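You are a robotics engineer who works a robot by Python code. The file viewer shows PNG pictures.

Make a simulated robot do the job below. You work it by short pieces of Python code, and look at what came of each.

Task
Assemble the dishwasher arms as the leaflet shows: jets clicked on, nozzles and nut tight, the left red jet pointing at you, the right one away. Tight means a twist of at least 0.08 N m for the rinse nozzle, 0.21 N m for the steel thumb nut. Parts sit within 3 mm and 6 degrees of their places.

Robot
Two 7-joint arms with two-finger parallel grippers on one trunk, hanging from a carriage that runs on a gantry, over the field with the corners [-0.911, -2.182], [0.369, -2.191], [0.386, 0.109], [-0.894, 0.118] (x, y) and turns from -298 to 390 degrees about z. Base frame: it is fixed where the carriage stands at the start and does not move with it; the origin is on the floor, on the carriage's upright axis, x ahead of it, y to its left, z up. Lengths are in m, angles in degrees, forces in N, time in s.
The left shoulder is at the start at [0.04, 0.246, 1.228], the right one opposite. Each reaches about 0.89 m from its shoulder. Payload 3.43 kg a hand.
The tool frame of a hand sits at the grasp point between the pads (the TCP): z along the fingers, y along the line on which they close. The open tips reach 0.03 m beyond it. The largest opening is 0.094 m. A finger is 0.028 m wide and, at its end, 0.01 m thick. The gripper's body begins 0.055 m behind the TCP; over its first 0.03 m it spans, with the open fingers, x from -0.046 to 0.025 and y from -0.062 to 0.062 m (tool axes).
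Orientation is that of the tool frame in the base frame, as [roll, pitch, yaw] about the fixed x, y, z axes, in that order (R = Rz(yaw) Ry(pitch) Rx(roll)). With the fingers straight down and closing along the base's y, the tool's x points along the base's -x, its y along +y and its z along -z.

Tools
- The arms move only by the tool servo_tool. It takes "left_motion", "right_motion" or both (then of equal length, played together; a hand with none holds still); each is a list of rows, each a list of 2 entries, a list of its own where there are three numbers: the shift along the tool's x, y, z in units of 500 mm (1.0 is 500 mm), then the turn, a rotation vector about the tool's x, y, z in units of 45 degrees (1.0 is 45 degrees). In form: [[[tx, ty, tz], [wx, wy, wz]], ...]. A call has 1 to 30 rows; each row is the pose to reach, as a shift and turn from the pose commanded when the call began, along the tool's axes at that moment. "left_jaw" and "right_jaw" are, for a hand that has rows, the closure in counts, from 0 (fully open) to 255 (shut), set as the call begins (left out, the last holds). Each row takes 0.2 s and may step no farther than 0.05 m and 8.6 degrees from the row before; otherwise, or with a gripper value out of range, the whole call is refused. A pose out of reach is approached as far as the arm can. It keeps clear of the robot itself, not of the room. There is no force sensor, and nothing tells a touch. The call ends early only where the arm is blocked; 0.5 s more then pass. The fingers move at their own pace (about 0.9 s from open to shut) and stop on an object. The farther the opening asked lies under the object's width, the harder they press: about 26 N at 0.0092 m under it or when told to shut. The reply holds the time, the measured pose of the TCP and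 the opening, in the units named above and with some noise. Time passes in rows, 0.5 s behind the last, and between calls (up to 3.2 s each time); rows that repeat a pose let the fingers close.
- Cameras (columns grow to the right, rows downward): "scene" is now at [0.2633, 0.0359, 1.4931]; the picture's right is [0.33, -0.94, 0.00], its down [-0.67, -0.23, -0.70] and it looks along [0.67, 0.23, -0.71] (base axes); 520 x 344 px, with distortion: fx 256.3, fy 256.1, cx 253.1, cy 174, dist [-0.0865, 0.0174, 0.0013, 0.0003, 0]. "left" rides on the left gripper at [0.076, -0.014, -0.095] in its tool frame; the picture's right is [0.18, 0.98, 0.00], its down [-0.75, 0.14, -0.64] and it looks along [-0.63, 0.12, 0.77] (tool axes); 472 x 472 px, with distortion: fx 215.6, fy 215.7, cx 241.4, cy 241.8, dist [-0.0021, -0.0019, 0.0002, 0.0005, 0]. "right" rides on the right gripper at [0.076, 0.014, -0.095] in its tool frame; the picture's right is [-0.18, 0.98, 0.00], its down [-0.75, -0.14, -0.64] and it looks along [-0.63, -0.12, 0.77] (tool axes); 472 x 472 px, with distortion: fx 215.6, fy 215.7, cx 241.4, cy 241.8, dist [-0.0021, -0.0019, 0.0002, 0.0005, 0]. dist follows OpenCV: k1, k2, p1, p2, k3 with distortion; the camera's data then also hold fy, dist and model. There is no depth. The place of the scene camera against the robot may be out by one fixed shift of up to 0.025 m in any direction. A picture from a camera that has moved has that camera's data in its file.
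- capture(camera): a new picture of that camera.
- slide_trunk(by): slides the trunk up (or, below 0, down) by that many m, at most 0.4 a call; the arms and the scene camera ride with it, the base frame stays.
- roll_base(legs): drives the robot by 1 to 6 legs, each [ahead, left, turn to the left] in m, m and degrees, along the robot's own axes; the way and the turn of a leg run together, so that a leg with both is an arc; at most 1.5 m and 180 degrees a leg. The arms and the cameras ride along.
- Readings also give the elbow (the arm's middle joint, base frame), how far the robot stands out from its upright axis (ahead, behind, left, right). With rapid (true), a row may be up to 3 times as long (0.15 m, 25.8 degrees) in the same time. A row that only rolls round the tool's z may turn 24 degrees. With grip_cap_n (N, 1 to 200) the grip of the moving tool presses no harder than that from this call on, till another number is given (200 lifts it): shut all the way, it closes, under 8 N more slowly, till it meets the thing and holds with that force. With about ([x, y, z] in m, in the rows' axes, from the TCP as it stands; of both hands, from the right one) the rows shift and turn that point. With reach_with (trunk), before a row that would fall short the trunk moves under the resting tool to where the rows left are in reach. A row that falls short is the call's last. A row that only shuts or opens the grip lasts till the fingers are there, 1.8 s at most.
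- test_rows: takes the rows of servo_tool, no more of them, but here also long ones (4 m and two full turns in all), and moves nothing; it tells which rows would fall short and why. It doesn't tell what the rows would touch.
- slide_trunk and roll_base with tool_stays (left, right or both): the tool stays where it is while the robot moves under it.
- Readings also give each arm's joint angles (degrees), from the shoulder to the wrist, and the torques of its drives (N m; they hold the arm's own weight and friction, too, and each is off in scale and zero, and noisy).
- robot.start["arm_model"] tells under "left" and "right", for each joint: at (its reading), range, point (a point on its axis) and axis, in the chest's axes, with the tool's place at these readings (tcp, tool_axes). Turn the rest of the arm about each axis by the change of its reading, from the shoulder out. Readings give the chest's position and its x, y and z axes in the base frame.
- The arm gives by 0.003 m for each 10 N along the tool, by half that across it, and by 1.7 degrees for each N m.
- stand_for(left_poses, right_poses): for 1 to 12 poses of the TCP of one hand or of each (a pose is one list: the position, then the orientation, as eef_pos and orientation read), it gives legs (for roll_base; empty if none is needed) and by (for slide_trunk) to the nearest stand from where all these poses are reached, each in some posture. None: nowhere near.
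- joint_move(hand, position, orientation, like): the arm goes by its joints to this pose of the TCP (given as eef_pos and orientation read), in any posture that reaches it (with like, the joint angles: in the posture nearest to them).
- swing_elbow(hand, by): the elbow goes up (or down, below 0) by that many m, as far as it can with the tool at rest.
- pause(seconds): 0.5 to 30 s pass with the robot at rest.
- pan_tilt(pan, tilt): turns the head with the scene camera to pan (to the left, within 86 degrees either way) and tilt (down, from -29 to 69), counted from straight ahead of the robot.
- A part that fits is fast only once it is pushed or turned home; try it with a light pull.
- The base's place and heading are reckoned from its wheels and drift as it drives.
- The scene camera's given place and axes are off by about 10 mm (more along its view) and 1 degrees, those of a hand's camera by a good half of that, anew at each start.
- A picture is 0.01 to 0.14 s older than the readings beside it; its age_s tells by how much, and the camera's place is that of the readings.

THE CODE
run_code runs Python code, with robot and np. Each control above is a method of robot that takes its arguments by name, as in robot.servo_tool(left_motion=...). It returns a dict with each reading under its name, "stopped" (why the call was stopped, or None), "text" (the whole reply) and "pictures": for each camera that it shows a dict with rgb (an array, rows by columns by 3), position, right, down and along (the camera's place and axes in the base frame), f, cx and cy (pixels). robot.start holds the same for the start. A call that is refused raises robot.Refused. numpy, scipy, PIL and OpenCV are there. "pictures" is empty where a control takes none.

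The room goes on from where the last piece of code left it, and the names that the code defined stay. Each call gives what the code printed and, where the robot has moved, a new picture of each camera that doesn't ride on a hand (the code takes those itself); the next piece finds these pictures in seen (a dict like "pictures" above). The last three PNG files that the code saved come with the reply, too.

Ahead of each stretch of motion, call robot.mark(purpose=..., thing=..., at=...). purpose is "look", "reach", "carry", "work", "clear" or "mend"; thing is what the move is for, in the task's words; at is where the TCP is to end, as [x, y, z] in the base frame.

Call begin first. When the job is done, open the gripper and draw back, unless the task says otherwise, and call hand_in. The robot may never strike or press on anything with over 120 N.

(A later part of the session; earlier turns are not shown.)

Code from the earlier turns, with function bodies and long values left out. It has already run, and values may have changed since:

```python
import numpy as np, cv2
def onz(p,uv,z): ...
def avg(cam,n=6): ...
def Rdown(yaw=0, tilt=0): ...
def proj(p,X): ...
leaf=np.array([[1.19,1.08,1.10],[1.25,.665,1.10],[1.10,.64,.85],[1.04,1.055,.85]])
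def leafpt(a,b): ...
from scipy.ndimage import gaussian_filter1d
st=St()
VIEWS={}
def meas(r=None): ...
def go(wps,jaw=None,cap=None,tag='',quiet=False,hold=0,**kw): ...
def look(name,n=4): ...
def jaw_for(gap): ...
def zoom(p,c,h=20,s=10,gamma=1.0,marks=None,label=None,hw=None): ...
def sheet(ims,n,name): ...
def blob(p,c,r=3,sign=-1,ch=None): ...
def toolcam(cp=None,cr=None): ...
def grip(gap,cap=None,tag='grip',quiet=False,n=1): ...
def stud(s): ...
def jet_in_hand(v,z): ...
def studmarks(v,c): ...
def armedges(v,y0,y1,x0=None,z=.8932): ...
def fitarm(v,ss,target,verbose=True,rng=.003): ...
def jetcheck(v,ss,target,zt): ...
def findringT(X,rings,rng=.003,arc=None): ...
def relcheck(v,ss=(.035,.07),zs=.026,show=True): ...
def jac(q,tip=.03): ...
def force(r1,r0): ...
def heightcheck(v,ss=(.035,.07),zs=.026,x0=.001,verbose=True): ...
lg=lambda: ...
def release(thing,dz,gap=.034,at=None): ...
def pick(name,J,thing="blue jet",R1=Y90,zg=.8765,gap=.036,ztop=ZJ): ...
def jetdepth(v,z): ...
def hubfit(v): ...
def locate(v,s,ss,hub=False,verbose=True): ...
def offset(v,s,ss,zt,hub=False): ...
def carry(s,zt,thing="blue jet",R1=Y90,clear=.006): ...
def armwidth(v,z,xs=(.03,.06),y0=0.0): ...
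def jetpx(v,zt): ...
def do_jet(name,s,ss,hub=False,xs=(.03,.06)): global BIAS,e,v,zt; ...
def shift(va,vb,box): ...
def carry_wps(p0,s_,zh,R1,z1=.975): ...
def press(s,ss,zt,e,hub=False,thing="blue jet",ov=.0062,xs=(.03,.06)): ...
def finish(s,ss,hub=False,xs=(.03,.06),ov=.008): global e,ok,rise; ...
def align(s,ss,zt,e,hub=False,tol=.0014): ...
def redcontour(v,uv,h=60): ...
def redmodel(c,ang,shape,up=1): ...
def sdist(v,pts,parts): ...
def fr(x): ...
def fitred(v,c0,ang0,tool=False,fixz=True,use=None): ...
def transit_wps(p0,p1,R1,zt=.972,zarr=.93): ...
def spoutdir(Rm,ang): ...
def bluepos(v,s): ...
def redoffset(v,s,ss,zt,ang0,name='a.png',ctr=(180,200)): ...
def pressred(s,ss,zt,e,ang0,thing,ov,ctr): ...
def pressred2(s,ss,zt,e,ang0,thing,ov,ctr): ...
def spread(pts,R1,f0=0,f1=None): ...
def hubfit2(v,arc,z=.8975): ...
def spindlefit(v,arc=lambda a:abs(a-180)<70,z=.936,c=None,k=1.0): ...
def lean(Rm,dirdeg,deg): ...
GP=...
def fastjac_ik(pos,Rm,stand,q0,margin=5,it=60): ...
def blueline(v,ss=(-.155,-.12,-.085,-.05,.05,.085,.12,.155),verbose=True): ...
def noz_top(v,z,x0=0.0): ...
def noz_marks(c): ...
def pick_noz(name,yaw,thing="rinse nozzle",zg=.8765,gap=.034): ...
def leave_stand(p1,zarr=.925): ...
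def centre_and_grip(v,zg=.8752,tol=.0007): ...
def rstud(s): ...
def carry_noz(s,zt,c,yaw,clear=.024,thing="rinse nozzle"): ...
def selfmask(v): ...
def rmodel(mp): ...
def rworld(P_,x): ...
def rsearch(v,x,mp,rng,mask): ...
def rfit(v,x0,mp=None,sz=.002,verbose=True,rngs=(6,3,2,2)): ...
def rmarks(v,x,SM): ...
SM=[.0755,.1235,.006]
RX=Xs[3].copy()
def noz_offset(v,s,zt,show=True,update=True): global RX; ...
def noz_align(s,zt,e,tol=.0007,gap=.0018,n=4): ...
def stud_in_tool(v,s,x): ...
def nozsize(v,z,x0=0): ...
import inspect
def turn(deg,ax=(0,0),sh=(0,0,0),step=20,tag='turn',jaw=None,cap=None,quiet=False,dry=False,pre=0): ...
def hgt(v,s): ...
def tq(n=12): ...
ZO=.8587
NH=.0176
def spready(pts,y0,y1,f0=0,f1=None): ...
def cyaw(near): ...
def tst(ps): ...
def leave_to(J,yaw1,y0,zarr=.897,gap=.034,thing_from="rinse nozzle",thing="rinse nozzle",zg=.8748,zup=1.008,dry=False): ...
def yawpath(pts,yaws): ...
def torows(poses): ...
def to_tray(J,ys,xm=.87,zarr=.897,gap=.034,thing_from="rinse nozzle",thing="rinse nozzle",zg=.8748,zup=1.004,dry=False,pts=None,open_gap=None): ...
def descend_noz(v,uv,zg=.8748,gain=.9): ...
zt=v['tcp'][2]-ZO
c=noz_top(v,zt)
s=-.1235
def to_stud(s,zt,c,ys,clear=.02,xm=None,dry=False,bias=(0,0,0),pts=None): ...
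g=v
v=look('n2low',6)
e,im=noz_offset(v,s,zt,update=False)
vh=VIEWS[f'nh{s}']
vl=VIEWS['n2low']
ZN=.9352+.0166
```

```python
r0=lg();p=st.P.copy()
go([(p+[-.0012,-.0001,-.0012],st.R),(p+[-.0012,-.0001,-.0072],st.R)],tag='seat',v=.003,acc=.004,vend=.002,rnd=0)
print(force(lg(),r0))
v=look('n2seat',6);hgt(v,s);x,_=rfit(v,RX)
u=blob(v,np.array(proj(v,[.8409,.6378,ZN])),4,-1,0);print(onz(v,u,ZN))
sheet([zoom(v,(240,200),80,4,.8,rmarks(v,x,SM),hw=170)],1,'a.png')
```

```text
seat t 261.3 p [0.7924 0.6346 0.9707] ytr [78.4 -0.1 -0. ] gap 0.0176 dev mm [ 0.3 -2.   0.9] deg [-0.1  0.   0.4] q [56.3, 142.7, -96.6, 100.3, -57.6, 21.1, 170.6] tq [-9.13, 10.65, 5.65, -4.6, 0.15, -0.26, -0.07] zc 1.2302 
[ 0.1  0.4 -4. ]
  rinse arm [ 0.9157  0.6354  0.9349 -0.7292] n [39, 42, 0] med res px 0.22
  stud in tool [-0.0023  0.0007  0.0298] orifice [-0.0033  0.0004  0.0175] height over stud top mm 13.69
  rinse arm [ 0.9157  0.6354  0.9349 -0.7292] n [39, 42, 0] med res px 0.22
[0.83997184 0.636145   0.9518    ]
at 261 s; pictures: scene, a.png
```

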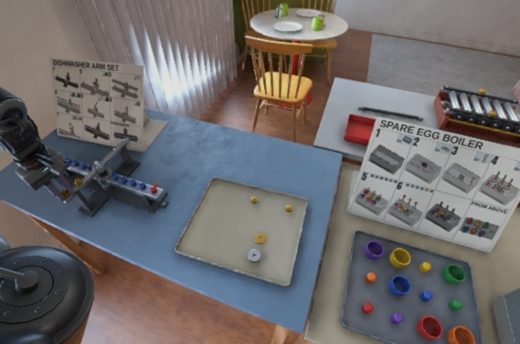

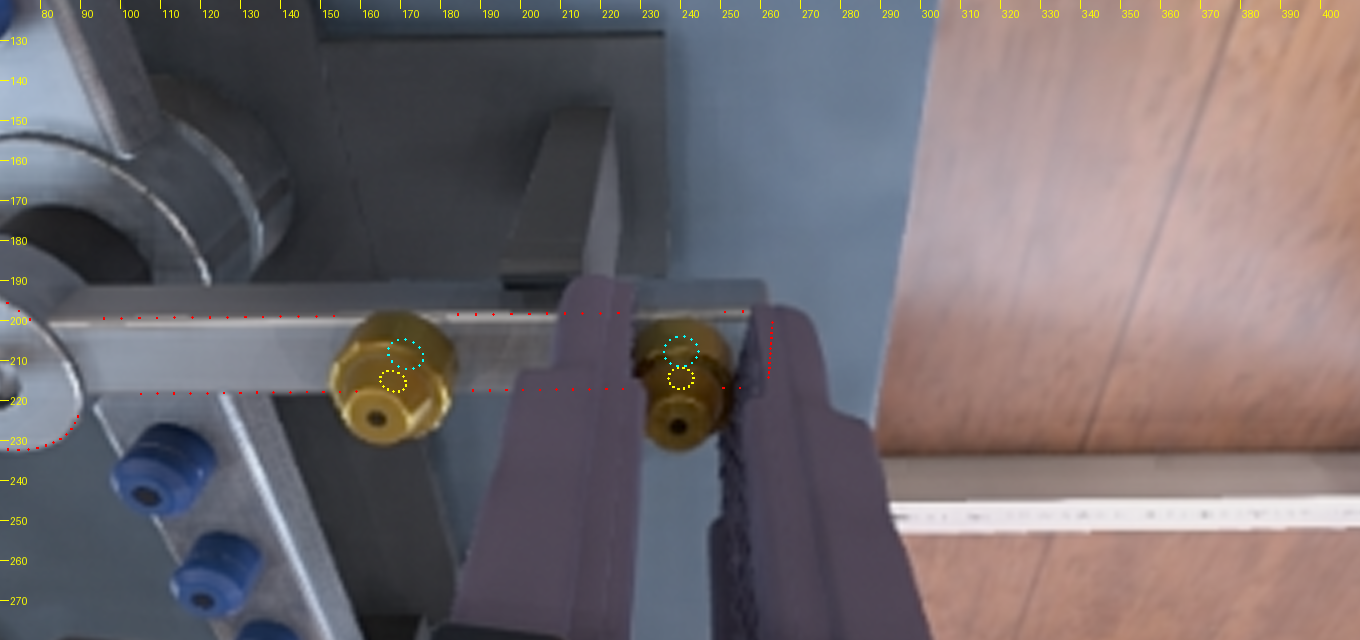

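```python
ax=(-.0016,0)
res=turn(370,ax,dry=True,step=21);print(res);assert 'every row' in res
robot.mark(purpose="work",thing="rinse nozzle",at=list(map(float,meas()[0])))
turn(370,ax,step=21,tag='stroke 1')
v=look('n2s1',6);hgt(v,s);x,_=rfit(v,RX);print(st.r["left joints allow a turn about the tool's z of"])
sheet([zoom(v,(240,200),80,4,.8,rmarks(v,x,SM),hw=170)],1,'a.png')
```

```text
every row is in reach
stroke 1 t 265.4 p [0.7937 0.6335 0.9712] ytr [68.4 -0.   0.3] gap 0.0174 dev mm [ 1.8 -3.2  1.4] deg [0.1 0.3 0.4] q [-16.0, 131.6, -106.1, 103.6, 31.7, 28.5, -157.3] tq [-2.54, 21.04, -4.22, -5.89, 0.3, -0.15, -0.09] zc 1.2301 
  rinse arm [ 0.9176  0.6362  0.9359 -0.0552] n [39, 51, 0] med res px 0.16
  stud in tool [-0.0027  0.0005  0.0293] orifice [-0.0033  0.0004  0.0175] height over stud top mm 12.66
  rinse arm [ 0.9176  0.6362  0.9359 -0.0552] n [39, 51, 0] med res px 0.16
[20.0, -360.0]
at 265 s; pictures: scene, a.png
```

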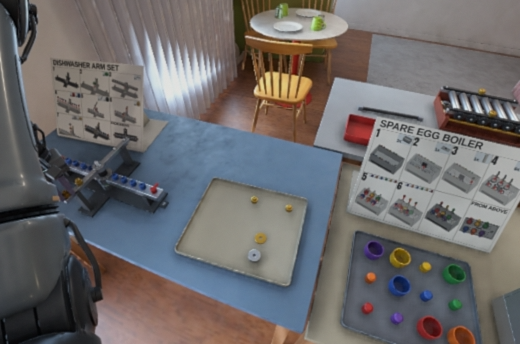

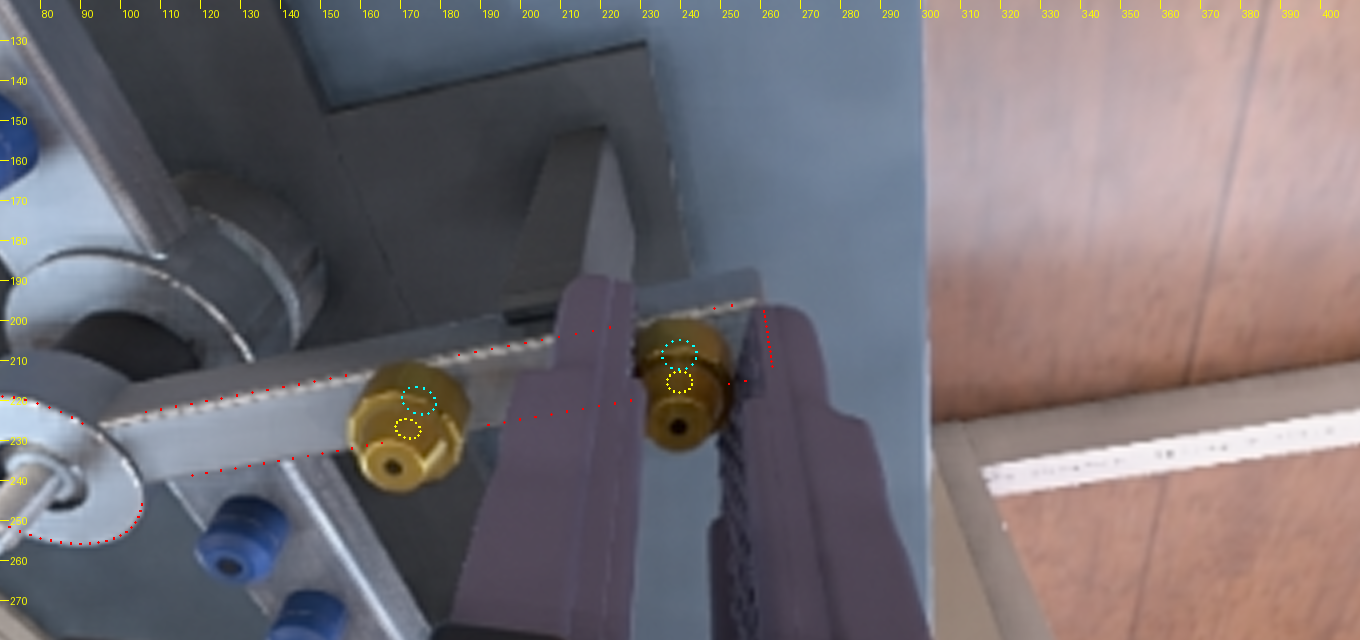

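```python
def rewind(deg,ax,s,gap=.028,sh=(0,0,0)):
    res=turn(-deg,ax,sh,dry=True,pre=1,step=23.5);assert 'every row' in res,res
    turn(-deg,ax,sh,pre=1,step=23.5,jaw=jaw_for(gap),tag='wind back')
    v=look('nb',5);x,_=rfit(v,RX);a=stud_in_tool(v,s,x);c=noz_top(v,.0172);print('  stud',a.round(4),'orifice',c.round(4))
    return v,c
v,c=rewind(370,ax,s)
assert abs(c[1])<.002 and abs(c[0]+.003)<.002
ax=(c[0]+.0012,0);sh=v['Rt']@[0,c[1]*.7,0]+[0,0,-.0008]
turn(370,ax,sh,pre=1,jaw=255,step=21,tag='stroke 2')
v=look('n2s2',6);hgt(v,s);x,_=rfit(v,RX)
sheet([zoom(v,(240,200),80,4,.8,rmarks(v,x,SM),hw=170)],1,'a.png')
```

```text
wind back t 269.5 p [0.7924 0.6327 0.9711] ytr [78.4  0.2  0. ] gap 0.0286 dev mm [ 0.3 -3.9  1.3] deg [ 0.2 -0.   0.4] q [56.6, 142.8, -96.4, 100.7, -58.0, 20.5, 170.8] tq [-9.82, 12.25, 6.95, -4.18, 0.07, -0.15, -0.12] zc 1.2301 
  rinse arm [0.9175 0.6355 0.9354 0.2448] n [40, 43, 4] med res px 0.2
  stud [-0.0025 -0.0011  0.0297] orifice [-0.0026 -0.001   0.0172]
stroke 2 t 274.5 p [0.7935 0.6343 0.9706] ytr [68.1 -0.   0. ] gap 0.0169 dev mm [ 0.9 -2.2  1.6] deg [0.  0.  0.1] q [-15.6, 131.6, -106.2, 103.5, 31.5, 28.5, -157.5] tq [-3.3, 20.99, -3.44, -6.27, 0.35, -0.17, -0.12] zc 1.2301 
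  rinse arm [ 0.9179  0.6356  0.9356 -0.7588] n [39, 51, 0] med res px 0.17
  stud in tool [-0.003   0.0002  0.029 ] orifice [-0.003   0.0003  0.0175] height over stud top mm 11.54
  rinse arm [ 0.9179  0.6356  0.9356 -0.7588] n [39, 51, 0] med res px 0.17
at 275 s; pictures: scene, a.png
```

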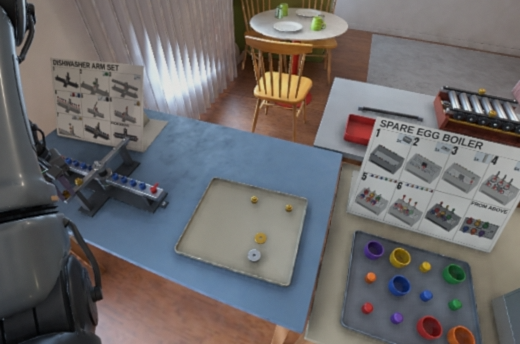

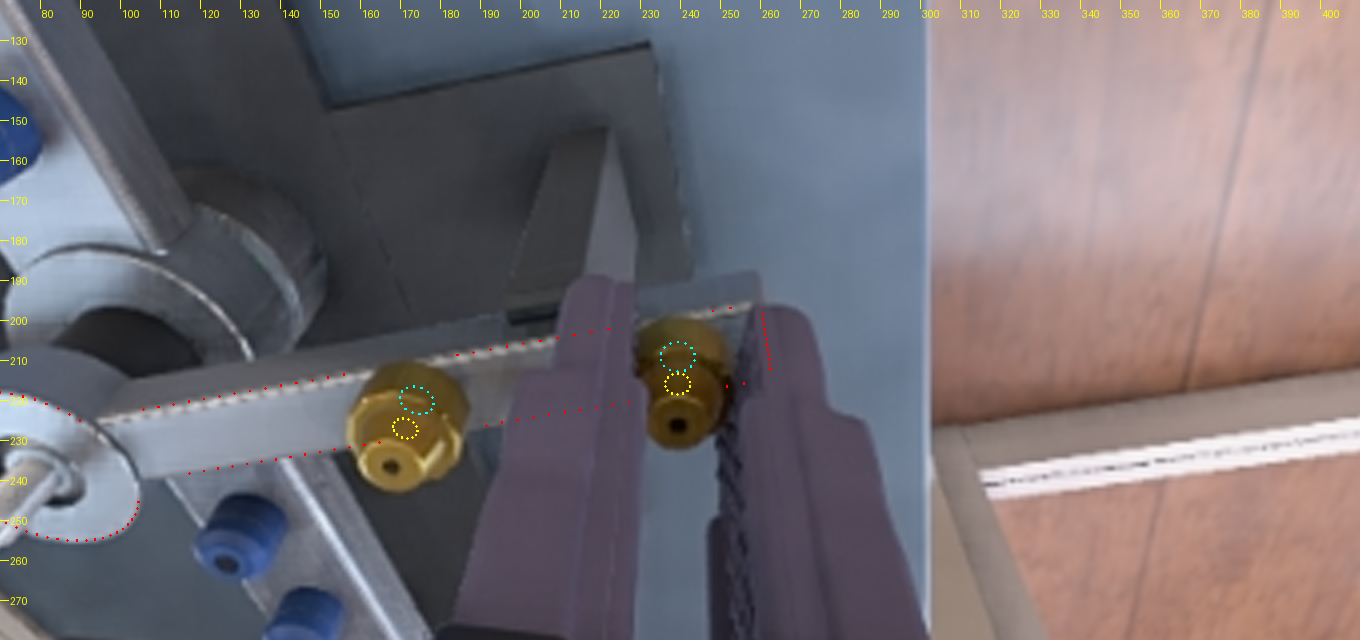

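```python
def tighten(ax,first,sh,thr=-.32,step=18,left=None):
    turn(first,ax,sh,pre=1,jaw=255,step=21,tag='last stroke');tot=first
    while st.r['left_joint torques'][6]>thr:
        room=st.r["left joints allow a turn about the tool's z of"][0]
        d=step
        if 'every row' not in turn(d,ax,dry=True,step=d+1):print('no room');break
        turn(d,ax,step=d+1,tag='tighten');tot+=d
    print('turned',tot,'q7 torque',st.r['left_joint torques'][6],'gap',st.r['left_finger_gap'])
    return tot
v,c=rewind(360,ax,s)
assert abs(c[1])<.002 and abs(c[0]+.003)<.002
ax=(c[0]+.0012,0);sh=v['Rt']@[0,c[1]*.7,0]+[0,0,-.0005]
tighten(ax,320,sh)
v=look('n2s3',6);hgt(v,s);x,_=rfit(v,RX)
sheet([zoom(v,(240,200),80,4,.8,rmarks(v,x,SM),hw=170)],1,'a.png')
```

```text
wind back t 278.8 p [0.7929 0.6344 0.9717] ytr [68.6  0.4  0.1] gap 0.0277 dev mm [ 0.3 -2.1  2.7] deg [ 0.4 -0.1  0.6] q [55.0, 142.6, -96.8, 100.9, -56.1, 21.0, 161.8] tq [-9.74, 12.79, 6.77, -4.31, 0.08, -0.11, -0.09] zc 1.2301 
  rinse arm [0.9175 0.638  0.9368 0.7808] n [38, 53, 3] med res px 0.15
  stud [-0.002  -0.0003  0.0289] orifice [-0.0019 -0.0004  0.0172]
last stroke t 283.0 p [0.795  0.6348 0.97  ] ytr [108.3   0.4  -0.1] gap 0.0167 dev mm [ 1.7 -1.6  1.5] deg [0.4 0.  0.3] q [-7.5, 133.5, -105.8, 104.3, 21.4, 29.8, -122.1] tq [-2.64, 21.57, -1.64, -6.25, 0.8, -0.15, -0.22] zc 1.2301 
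tighten t 283.6 p [0.795  0.6347 0.97  ] ytr [90.4  0.2 -0. ] gap 0.0167 dev mm [ 1.9 -1.7  1.5] deg [0.2 0.  0.4] q [-11.0, 132.7, -106.1, 104.0, 25.9, 29.2, -137.9] tq [-3.13, 20.97, -2.54, -5.59, 0.82, 0.35, -0.28] zc 1.2301 
tighten t 284.3 p [0.7938 0.6341 0.9693] ytr [72.5  0.3  0.2] gap 0.0178 dev mm [ 0.9 -2.3  0.8] deg [0.3 0.1 0.5] q [-14.8, 131.9, -106.0, 103.9, 30.0, 28.4, -153.8] tq [-2.95, 22.1, -2.66, -5.93, 0.61, -0.15, -0.28] zc 1.2301 
tighten t 284.8 p [0.7929 0.6345 0.9696] ytr [54.1  0.2  0.3] gap 0.0176 dev mm [ 0.2 -2.   1.1] deg [0.3 0.1 0.1] q [-21.9, 130.3, -105.9, 103.1, 38.0, 26.8, -168.4] tq [-2.08, 21.25, -3.51, -6.02, 0.75, -0.51, -0.11] zc 1.2276 
tighten t 286.0 p [0.7927 0.635  0.9696] ytr [37.   0.1  0.2] gap 0.0171 dev mm [ 0.2 -1.6  1.1] deg [0.2 0.  1. ] q [-58.2, 123.6, -100.0, 98.5, 70.1, 14.2, -172.1] tq [0.37, 12.93, -6.58, -4.28, 0.65, -0.27, -0.37] zc 1.2303 
turned 392 q7 torque -0.37 gap 0.0171
  rinse arm [ 0.9192  0.6363  0.9352 -0.5919] n [11, 9, 4] med res px 0.16
  stud in tool [-0.0039  0.0001  0.0284] orifice [-0.0038  0.0002  0.0175] height over stud top mm 10.73
  rinse arm [ 0.9192  0.6363  0.9352 -0.5919] n [11, 9, 4] med res px 0.16
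at 286 s; pictures: scene, a.png
```

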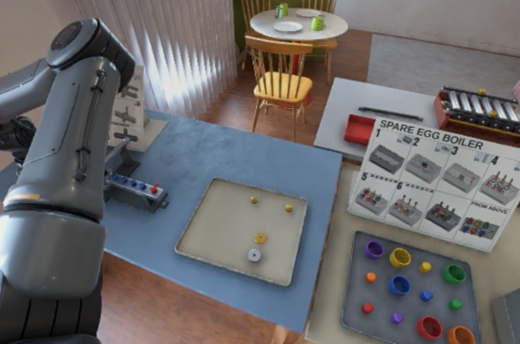

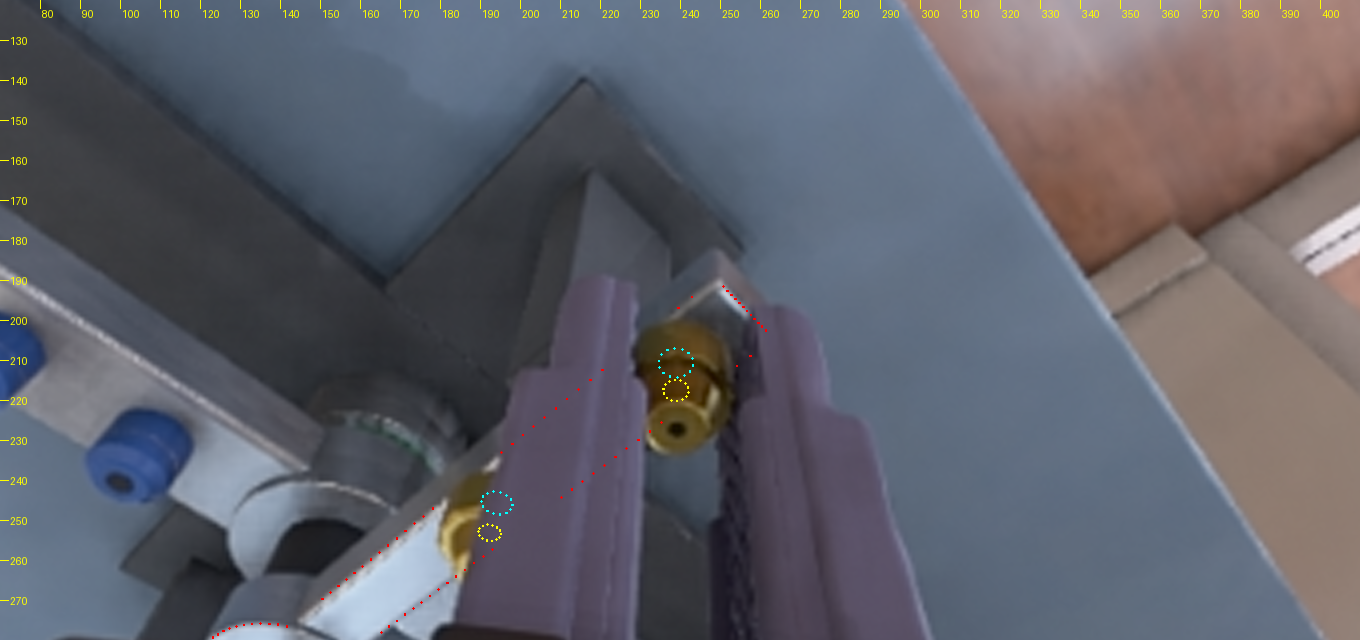

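```python
ks=['n2s3','n1s3a','sh8','sp5','n1s2c','n2s2']
sheet([VIEWS[k]['rgb'] for k in ks],3,'a.png')
print([k for k in VIEWS if 'tcp' not in VIEWS[k]]); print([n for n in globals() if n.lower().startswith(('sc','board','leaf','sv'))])
```

```text
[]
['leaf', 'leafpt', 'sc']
at 286 s; pictures: a.png
```

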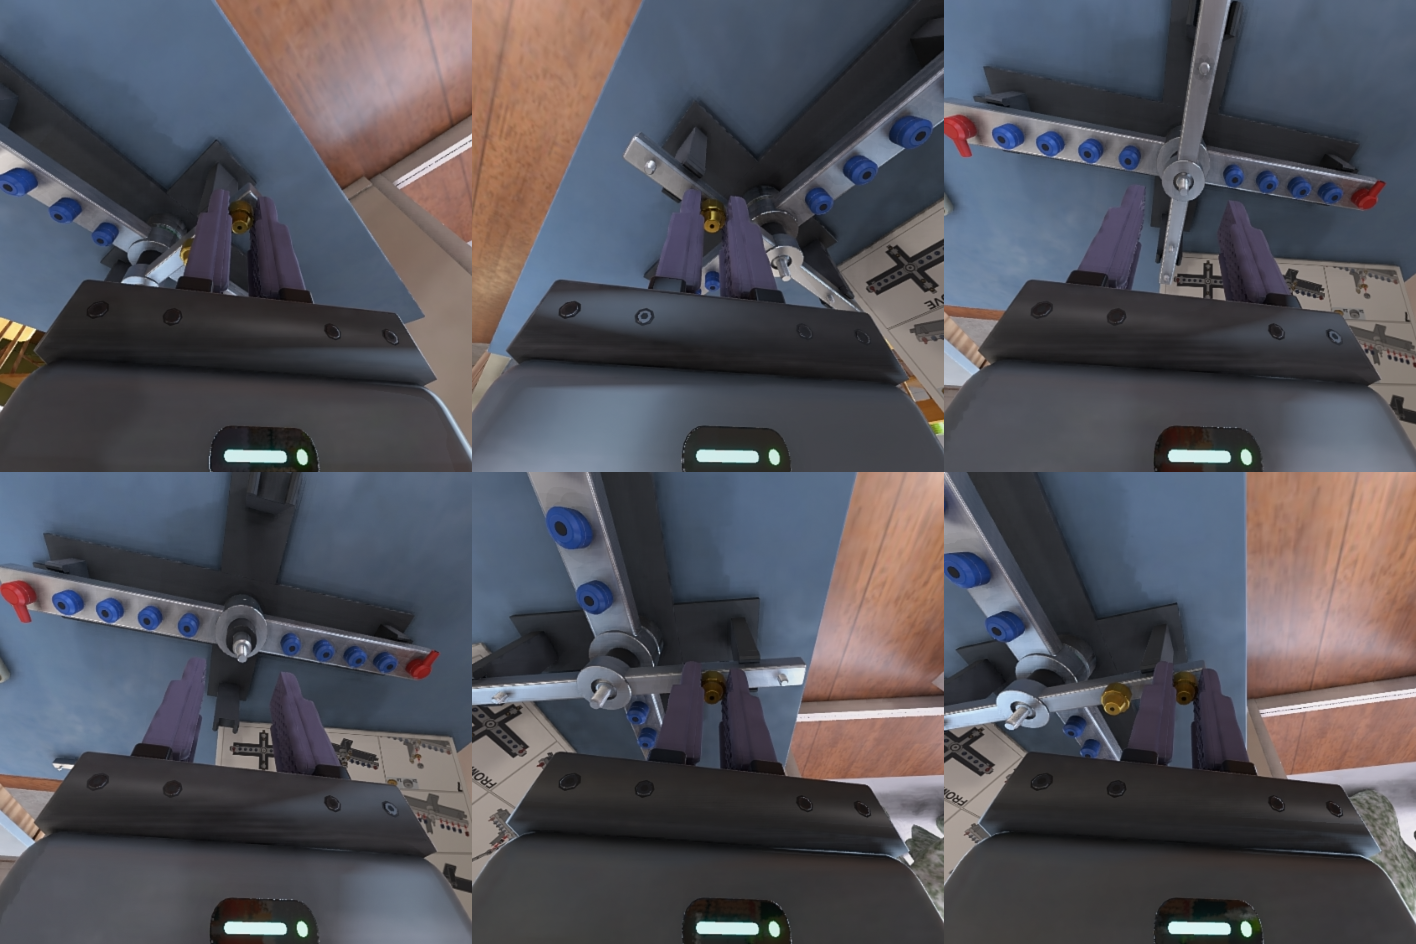

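```python
w=VIEWS['sp5']
A=onz(w,np.array([216.,251]),.8385);B=onz(w,np.array([452.,265]),.8385);print(A,B)
print(type(leaf),type(leafpt))
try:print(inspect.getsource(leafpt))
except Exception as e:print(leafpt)
S=VIEWS.get('x');
sc0=seen['scene'] if 'scene' in seen else None
print(sc0 and {k:v for k,v in sc0.items() if k!='rgb'})
```

```text
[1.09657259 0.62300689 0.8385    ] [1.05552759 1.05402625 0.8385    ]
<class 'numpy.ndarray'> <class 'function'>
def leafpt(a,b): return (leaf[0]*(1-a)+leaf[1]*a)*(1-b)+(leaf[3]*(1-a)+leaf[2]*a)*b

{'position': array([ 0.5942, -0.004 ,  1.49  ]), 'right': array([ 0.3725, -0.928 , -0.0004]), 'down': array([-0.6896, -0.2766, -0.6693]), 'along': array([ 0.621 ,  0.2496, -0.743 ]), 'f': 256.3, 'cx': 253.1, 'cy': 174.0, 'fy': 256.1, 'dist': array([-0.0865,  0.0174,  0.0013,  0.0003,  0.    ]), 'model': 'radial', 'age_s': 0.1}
at 286 s; pictures: none, as the robot has not moved
```

```python
print(leaf)
S=avg('scene',4)
sheet([zoom(S,(110,110),70,6,.8,None,hw=100)],1,'a.png')
cand=[k for k in VIEWS if 'tcp' in VIEWS[k]]
T=np.array([1.19,.632,1.08])
for k in cand:
    w=VIEWS[k];d=T-w['position']
    if d@w['along']>0:
        u=proj(w,T)
        if 0<u[0]<472 and 0<u[1]<472 and (u[1]<290 or u[0]<25 or u[0]>440):print(k,u.round(),w['tcp'].round(3))
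```

```text
[[1.19  1.08  1.1  ]
 [1.25  0.665 1.1  ]
 [1.1   0.64  0.85 ]
 [1.04  1.055 0.85 ]]
leaf [ 57. 228.] [0.993 0.817 1.119]
pu0.05 [471. 389.] [0.915 0.681 0.933]
g2at [123. 162.] [0.905 0.213 0.877]
nozc [175. 196.] [0.901 0.216 0.876]
nozgrip [175. 196.] [0.901 0.216 0.876]
nb [445. 178.] [0.793 0.634 0.972]
n2s2 [408. 188.] [0.794 0.634 0.971]
at 286 s; pictures: a.png
```

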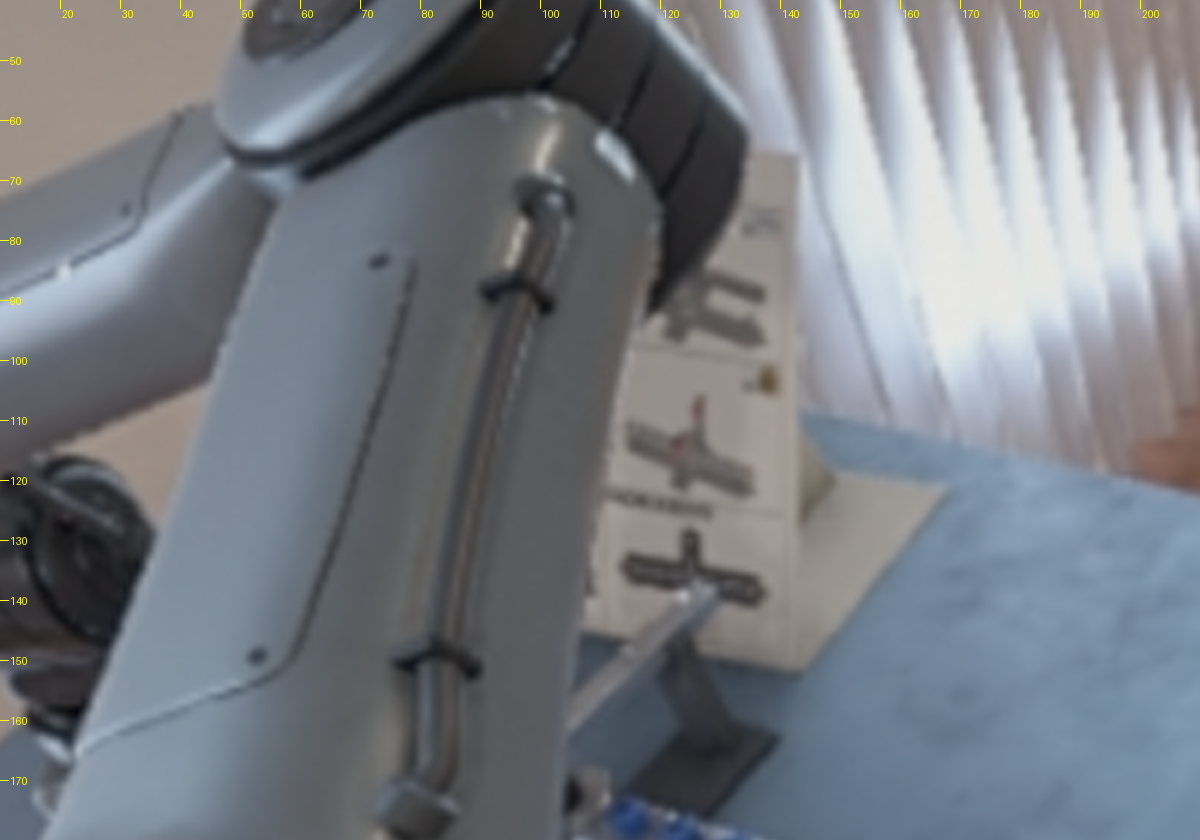

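```python
b=onz(S,np.array([143.5,152.]),.8385);print('foot',b)
d=onz(S,np.array([143.,65.5]),1.0)-S['position'];e_=(B-A)/np.linalg.norm(B-A)
t=((b-S['position'])@e_)/(d@e_);top=S['position']+t*d;print('top',top,'lean',np.degrees(np.arctan2(np.linalg.norm((top-b)[:2]),top[2]-b[2])))
# g3, g4 from the scene picture, corrected with the nut and washer as landmarks
sheet([zoom(S,(265,235),50,8,.9,None,hw=60)],1,'a.png')
J=GP['g3'];print(cyaw(-323))
for xm,ys in [(.9,[-305,-240,-180,-130]),(.9,[-305,-230,-170,-130]),(.92,[-305,-250,-195,-140])]:
    to_tray(J,ys,xm=xm,dry=True)
```

```text
foot [1.08877341 0.64116855 0.8385    ]
top [1.23188249 0.6547965  1.11185967] lean 27.739330667702948
-324.0
27 rows: left hand would fall short: row 13, 14, 15, 16, 17, 18, 19, 20, 21, 22, 23, 24, 25, 26, 27 (row 13: joint 1, 2 at its end (1 is at the shoulder); short by 0.012 m and 4.0 degrees; another posture of the arm reaches the last pose; with reach_with the robot looks for a place from which the rows are in reach)
28 rows: left hand would fall short: row 15, 16, 17, 18, 19, 20, 21, 22, 23, 24, 25, 26, 27, 28 (row 15: joint 1, 2 at its end (1 is at the shoulder); short by 0.025 m and 8.0 degrees; another posture of the arm reaches the last pose; with reach_with the robot looks for a place from which the rows are in reach)
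26 rows: left hand would fall short: row 12, 13, 14, 15, 16, 17, 18, 19, 20, 21, 22, 23, 24, 25, 26 (row 12: joint 1, 2 at its end (1 is at the shoulder); short by 0.02 m and 5.0 degrees; another posture of the arm reaches the last pose; with reach_with the robot looks for a place from which the rows are in reach)
at 286 s; pictures: scene, a.png
```

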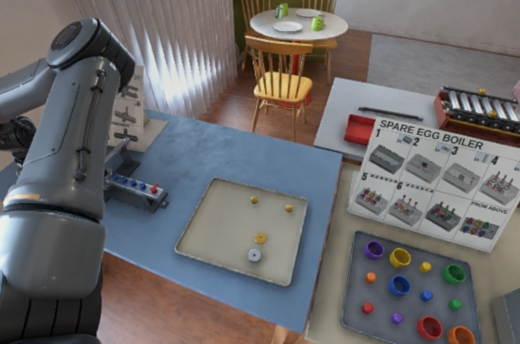

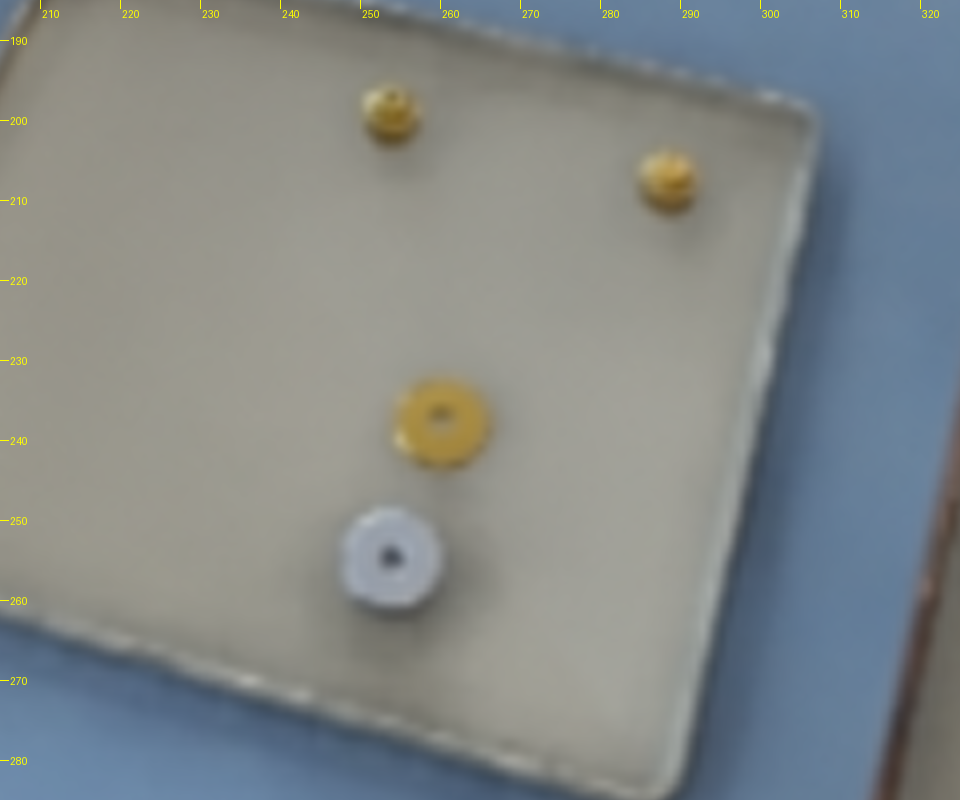

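```python
for nm,uv,z in[('washer',(260.3,237.6),.8457),('nut',(253.9,254.6),.8564),('g3',(254,197.3),ZO),('g4',(289,205.3),ZO)]:print(nm,onz(S,np.array(uv),z).round(4))
p0=st.P.copy();J=GP['g3']
for mid,ys in [([[.88,.56,1.0],[.98,.40,.965]],[-305,-240,-180,-130]),([[.91,.56,1.0],[1.02,.40,.965]],[-305,-240,-180,-130]),([[.91,.56,1.0],[1.02,.40,.965]],[-305,-220,-150,-110]),([[.86,.59,1.0],[1.0,.42,.965]],[-300,-220,-140,-110])]:
    pts=[[p0[0],p0[1],1.002]]+mid+[[J[0],J[1]+.006,.919],[J[0],J[1],.897]]
    to_tray(J,ys,pts=pts,dry=True)
```

```text
washer [0.9196 0.1054 0.8457]
nut [0.8619 0.1015 0.8564]
g3 [1.0336 0.1697 0.8587]
g4 [1.0448 0.0614 0.8587]
27 rows: every row is in reach
27 rows: every row is in reach
30 rows: every row is in reach
31 rows: every row is in reach
at 286 s; pictures: scene
```

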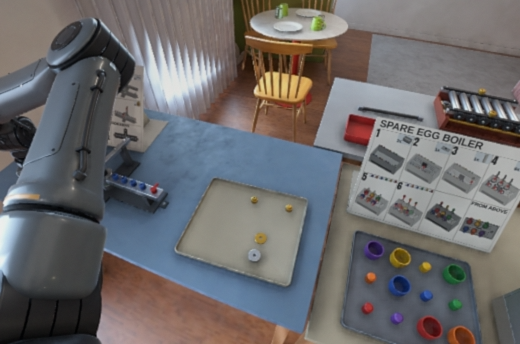

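```python
GP['g3']=np.array([1.020,.170,ZO]);GP['g4']=np.array([1.030,.0625,ZO])
J=GP['g3']+[-.002,.002,0]
pts=[[p0[0],p0[1],1.003],[.89,.56,1.0],[1.0,.40,.965],[J[0],J[1]+.006,.919],[J[0],J[1],.897]]
to_tray(J,[-305,-240,-180,-130],pts=pts)
v=look('g3hov',5)
uv=proj(v,GP['g3']);print(uv)
sheet([zoom(v,(240,200),80,4,.8,[(uv,'red')],hw=170)],1,'a.png')
```

```text
27 rows: every row is in reach
to tray t 292.8 p [1.0224 0.1694 0.8973] ytr [-129.5   -0.    -0.2] gap 0.0343 dev mm [ 4.4 -2.6  0.3] deg [0.1 0.2 0.5] q [-43.6, 132.0, -0.7, 101.5, -34.5, 19.7, 39.5] tq [12.69, 11.17, 4.26, -4.59, 0.15, -0.16, -0.12] zc 1.2286 
[236.63493859 205.57273668]
at 293 s; pictures: scene, a.png
```

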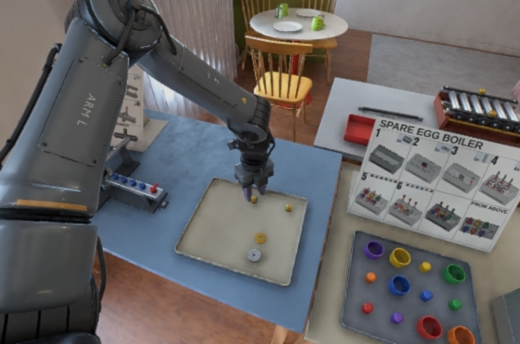

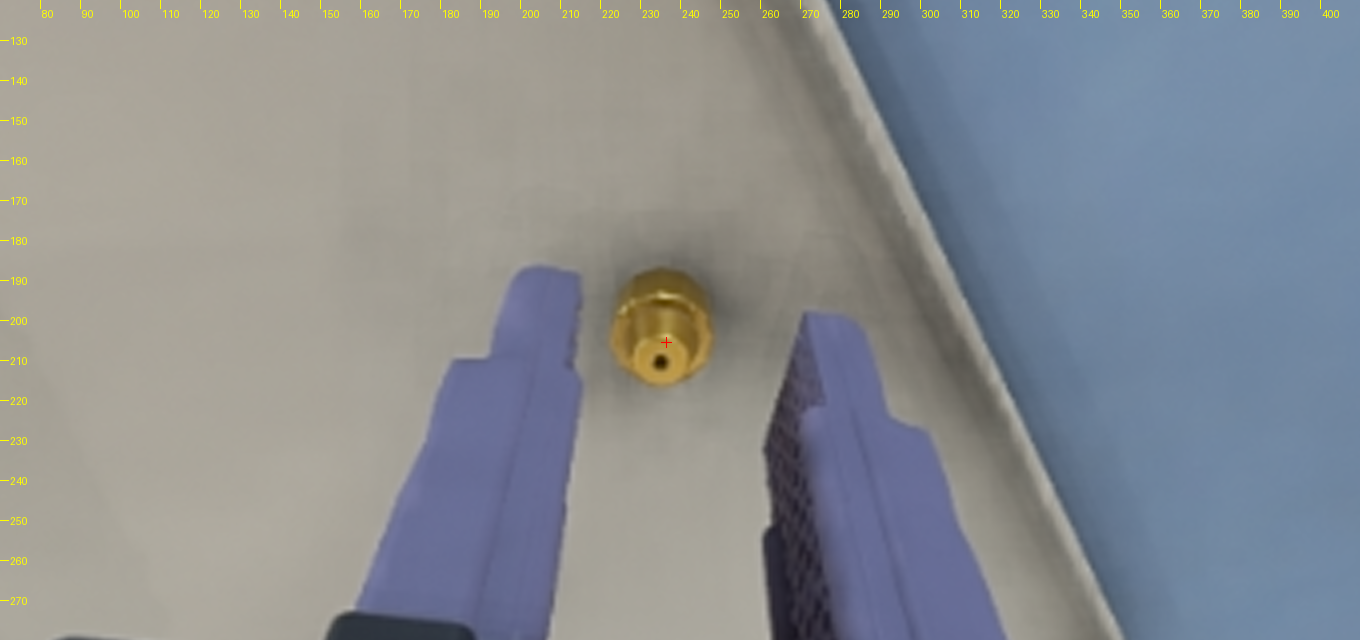

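```python
v,c=descend_noz(v,(235,210.3),gain=1.0)
assert abs(c[0])<.004 and abs(c[1])<.003
grip(0.0);assert .016<st.r['left_finger_gap']<.0185
v=look('n3grip',5);zt=v['tcp'][2]-ZO;c=noz_top(v,zt);print('held',c.round(4),zt);g=v
s=.0755
for ys in([-120,-30,40,65],[-120,-35,38,60],[-120,-30,40,70]):to_stud(s,zt,c,ys,dry=True)
sheet([zoom(v,(240,200),80,4,.8,None,hw=170)],1,'a.png')
```

```text
nozzle [1.0171 0.1671 0.8587] e [-0.0053 -0.0023 -0.0386]
down t 293.8 p [1.0169 0.1694 0.874 ] ytr [-129.6   -0.    -0.2] gap 0.0343 dev mm [ 4.2 -0.3 -0.5] deg [0.1 0.2 0.4] q [-47.3, 131.9, -0.1, 101.3, -32.0, 17.6, 40.4] tq [12.43, 10.95, 4.21, -4.4, 0.09, -0.18, -0.05] zc 1.2288 
in tool [-0.0012  0.0018  0.0153]
grip t 294.5 p [1.0169 0.169  0.8741] ytr [-129.6   -0.    -0.1] gap 0.0179 dev mm [ 4.2 -0.7 -0.4] deg [0.1 0.1 0.4] q [-47.3, 131.9, -0.1, 101.3, -32.1, 17.6, 40.4] tq [11.99, 11.28, 4.32, -4.39, 0.07, -0.02, -0.09] zc 1.2288 
held [-0.0009 -0.0001  0.0154] 0.01539999999999997
27 rows: every row is in reach
26 rows: every row is in reach
27 rows: every row is in reach
at 295 s; pictures: scene, a.png
```

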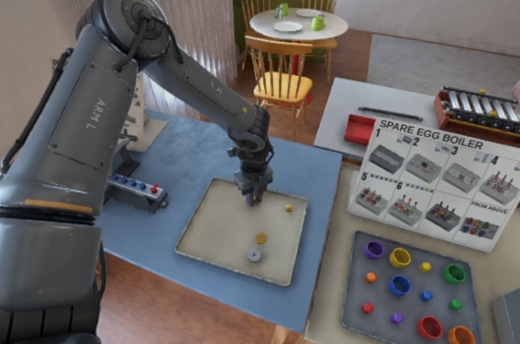

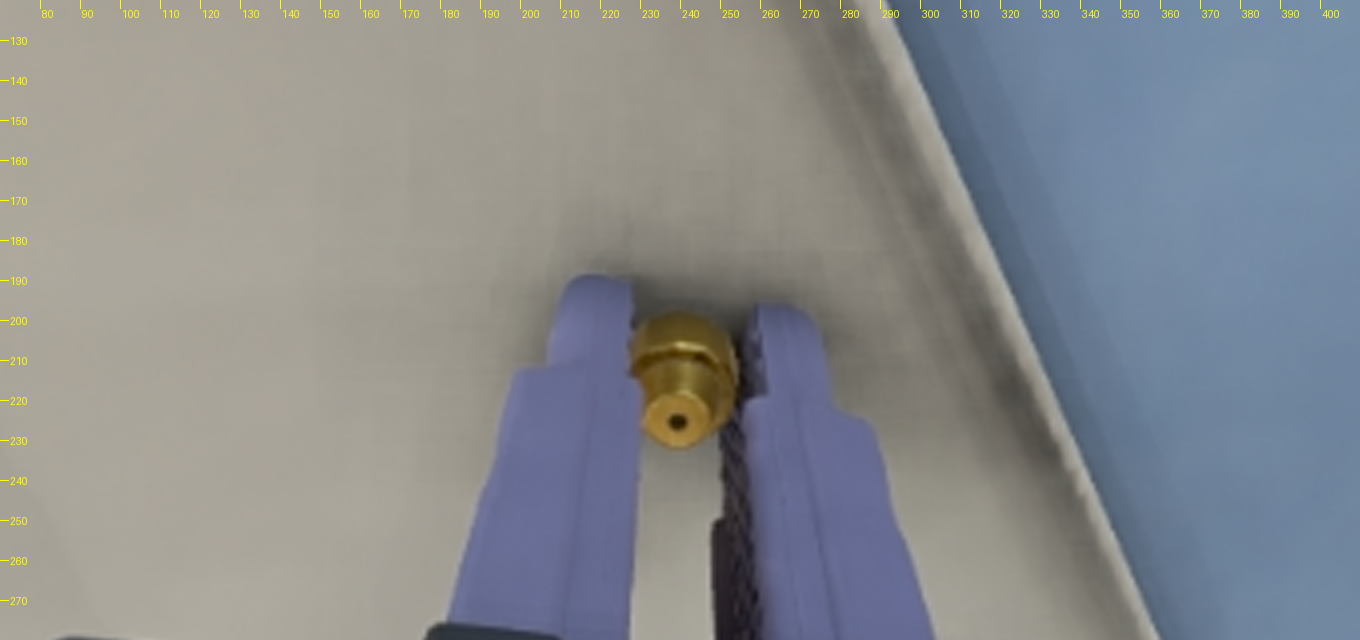

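```python
def topsize(w):
    T2=toolcam()|{'f32':w['f32']};uv=blob(T2,blob(T2,proj(T2,[-.002,0,.0168]),6,-1,0),3.2,-1,0)
    im=w['f32'];gy=im[...,0]-im[...,2]   # brass against blue/grey
    from scipy.ndimage import map_coordinates
    out=[]
    for a in (60,75,90,105,120,-75,-90,-105):
        rr=np.arange(4,12,.05) if a>0 else np.arange(21,32,.05);d=np.array([np.cos(np.radians(a)),np.sin(np.radians(a))])
        pr=map_coordinates(gy,[uv[1]+rr*d[1],uv[0]+rr*d[0]],order=3);gr=-np.gradient(gaussian_filter1d(pr,8));k=np.argmax(gr);out.append(rr[k])
    return uv.round(2),np.round(out,2)
for k in ['nozgrip','n2grip','n3grip']:print(k,VIEWS[k]['gap'],VIEWS[k]['tcp'][2],topsize(VIEWS[k]))
sheet([zoom(VIEWS[k],(240,215),22,11,.8) for k in ['nozgrip','n2grip','n3grip']],3,'a.png')
```

```text
nozgrip 0.0168 0.8757 (array([239.66, 225.37]), array([ 6.35,  6.2 ,  6.2 ,  6.35,  6.55, 26.4 , 27.25, 26.4 ]))
n2grip 0.0176 0.8755 (array([239.47, 226.77]), array([ 6.4 ,  6.15,  6.1 ,  6.15,  6.4 , 26.65, 27.3 , 26.7 ]))
n3grip 0.0179 0.8741 (array([239.42, 225.43]), array([ 6.55,  6.35,  6.3 ,  6.3 ,  6.4 , 26.75, 27.45, 26.3 ]))
at 295 s; pictures: a.png
```

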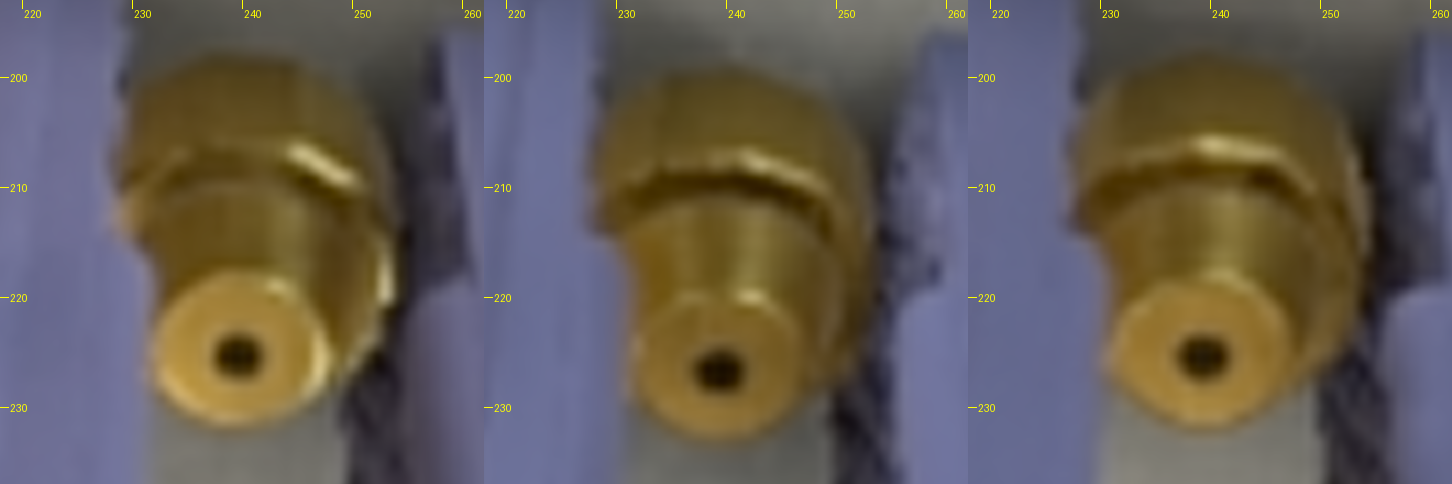

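```python
zt=.0157;c=noz_top(g,zt);print(c)
v=to_stud(s,zt,c,[-120,-35,38,66],bias=(0,.003,0))
e,im=noz_offset(v,s,zt,update=False);print(st.r["left joints allow a turn about the tool's z of"])
sheet([im],1,'a.png');sheet([zoom(v,(240,200),20,16,.9,rmarks(v,rfit(v,RX)[0],SM),hw=30)],1,'b.png')
```

```text
[-0.00112595 -0.00007645  0.0157    ]
27 rows: every row is in reach
hover t 300.2 p [0.9923 0.6352 0.9953] ytr [66.3  0.2  0.2] gap 0.018 dev mm [ 0.8 -1.7  1.5] deg [0.3 0.1 0.3] q [27.1, 114.8, -70.4, 63.8, -61.6, 36.8, 159.6] tq [-1.24, 24.7, 5.16, -6.87, 0.14, -0.08, -0.15] zc 1.228 
  rinse arm [ 0.9153  0.6372  0.9362 -1.0221] n [38, 57, 12] med res px 0.13
  stud [0.9908 0.6358 0.9422] in hand [-0.0012 -0.0001  0.0157] err [ -1.96  -0.62 -19.78]
[360.0, -20.0]
  rinse arm [ 0.9153  0.6372  0.9362 -1.0221] n [38, 57, 12] med res px 0.13
at 300 s; pictures: scene, a.png, b.png
```

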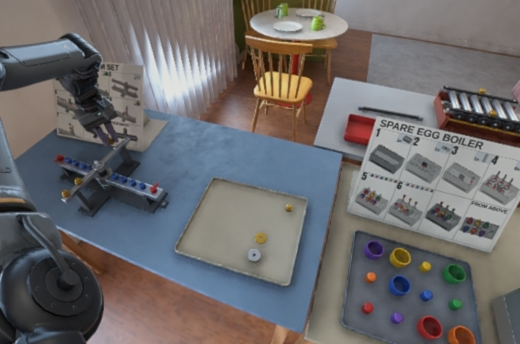

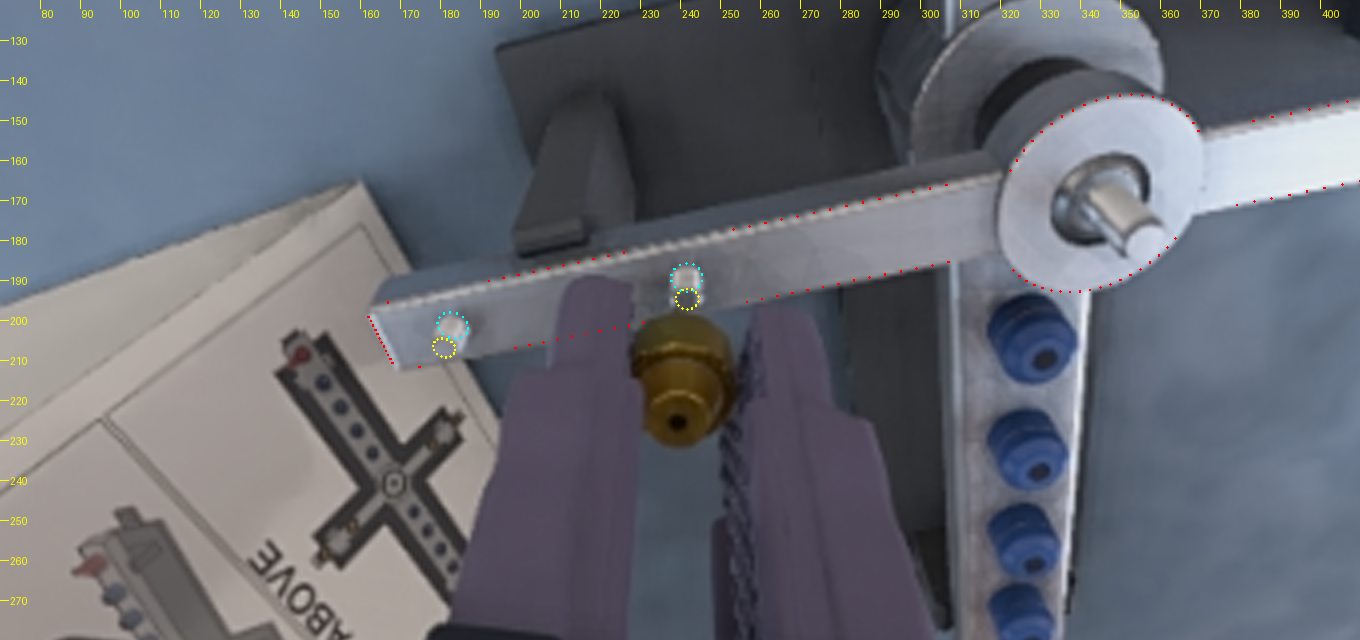

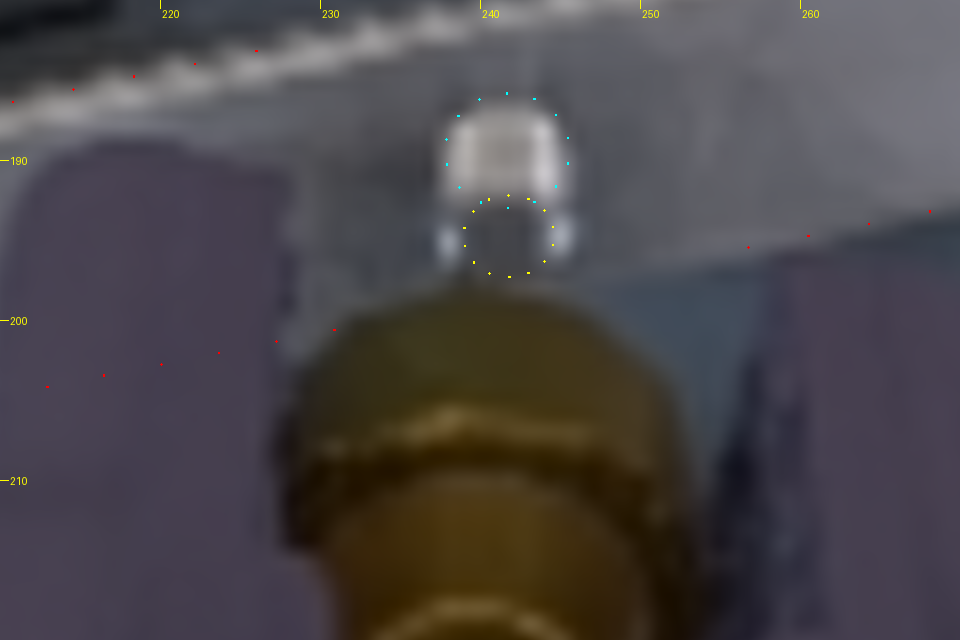

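```python
go([(st.P+[e[0]*.9,e[1]*.9,e[2]+.002],Rdown(76))],tag='lower',v=.01,acc=.008,vend=.003)
v=look('n3low',6);e,im=noz_offset(v,s,zt,update=False)
sheet([im],1,'a.png')
```

```text
lower t 301.2 p [0.9904 0.6352 0.9776] ytr [76.3  0.3  0.2] gap 0.018 dev mm [ 0.7 -1.1  1.6] deg [0.3 0.1 0.3] q [35.7, 111.9, -73.6, 61.7, -65.9, 31.8, 166.1] tq [-2.19, 22.58, 5.36, -5.5, 0.13, -0.08, -0.15] zc 1.2292 
  rinse arm [ 0.9148  0.6367  0.9362 -1.1183] n [36, 57, 12] med res px 0.15
  stud [0.9903 0.6353 0.9422] in hand [-0.0012 -0.0001  0.0157] err [-0.39 -1.28 -2.12]
at 301 s; pictures: scene, a.png
```

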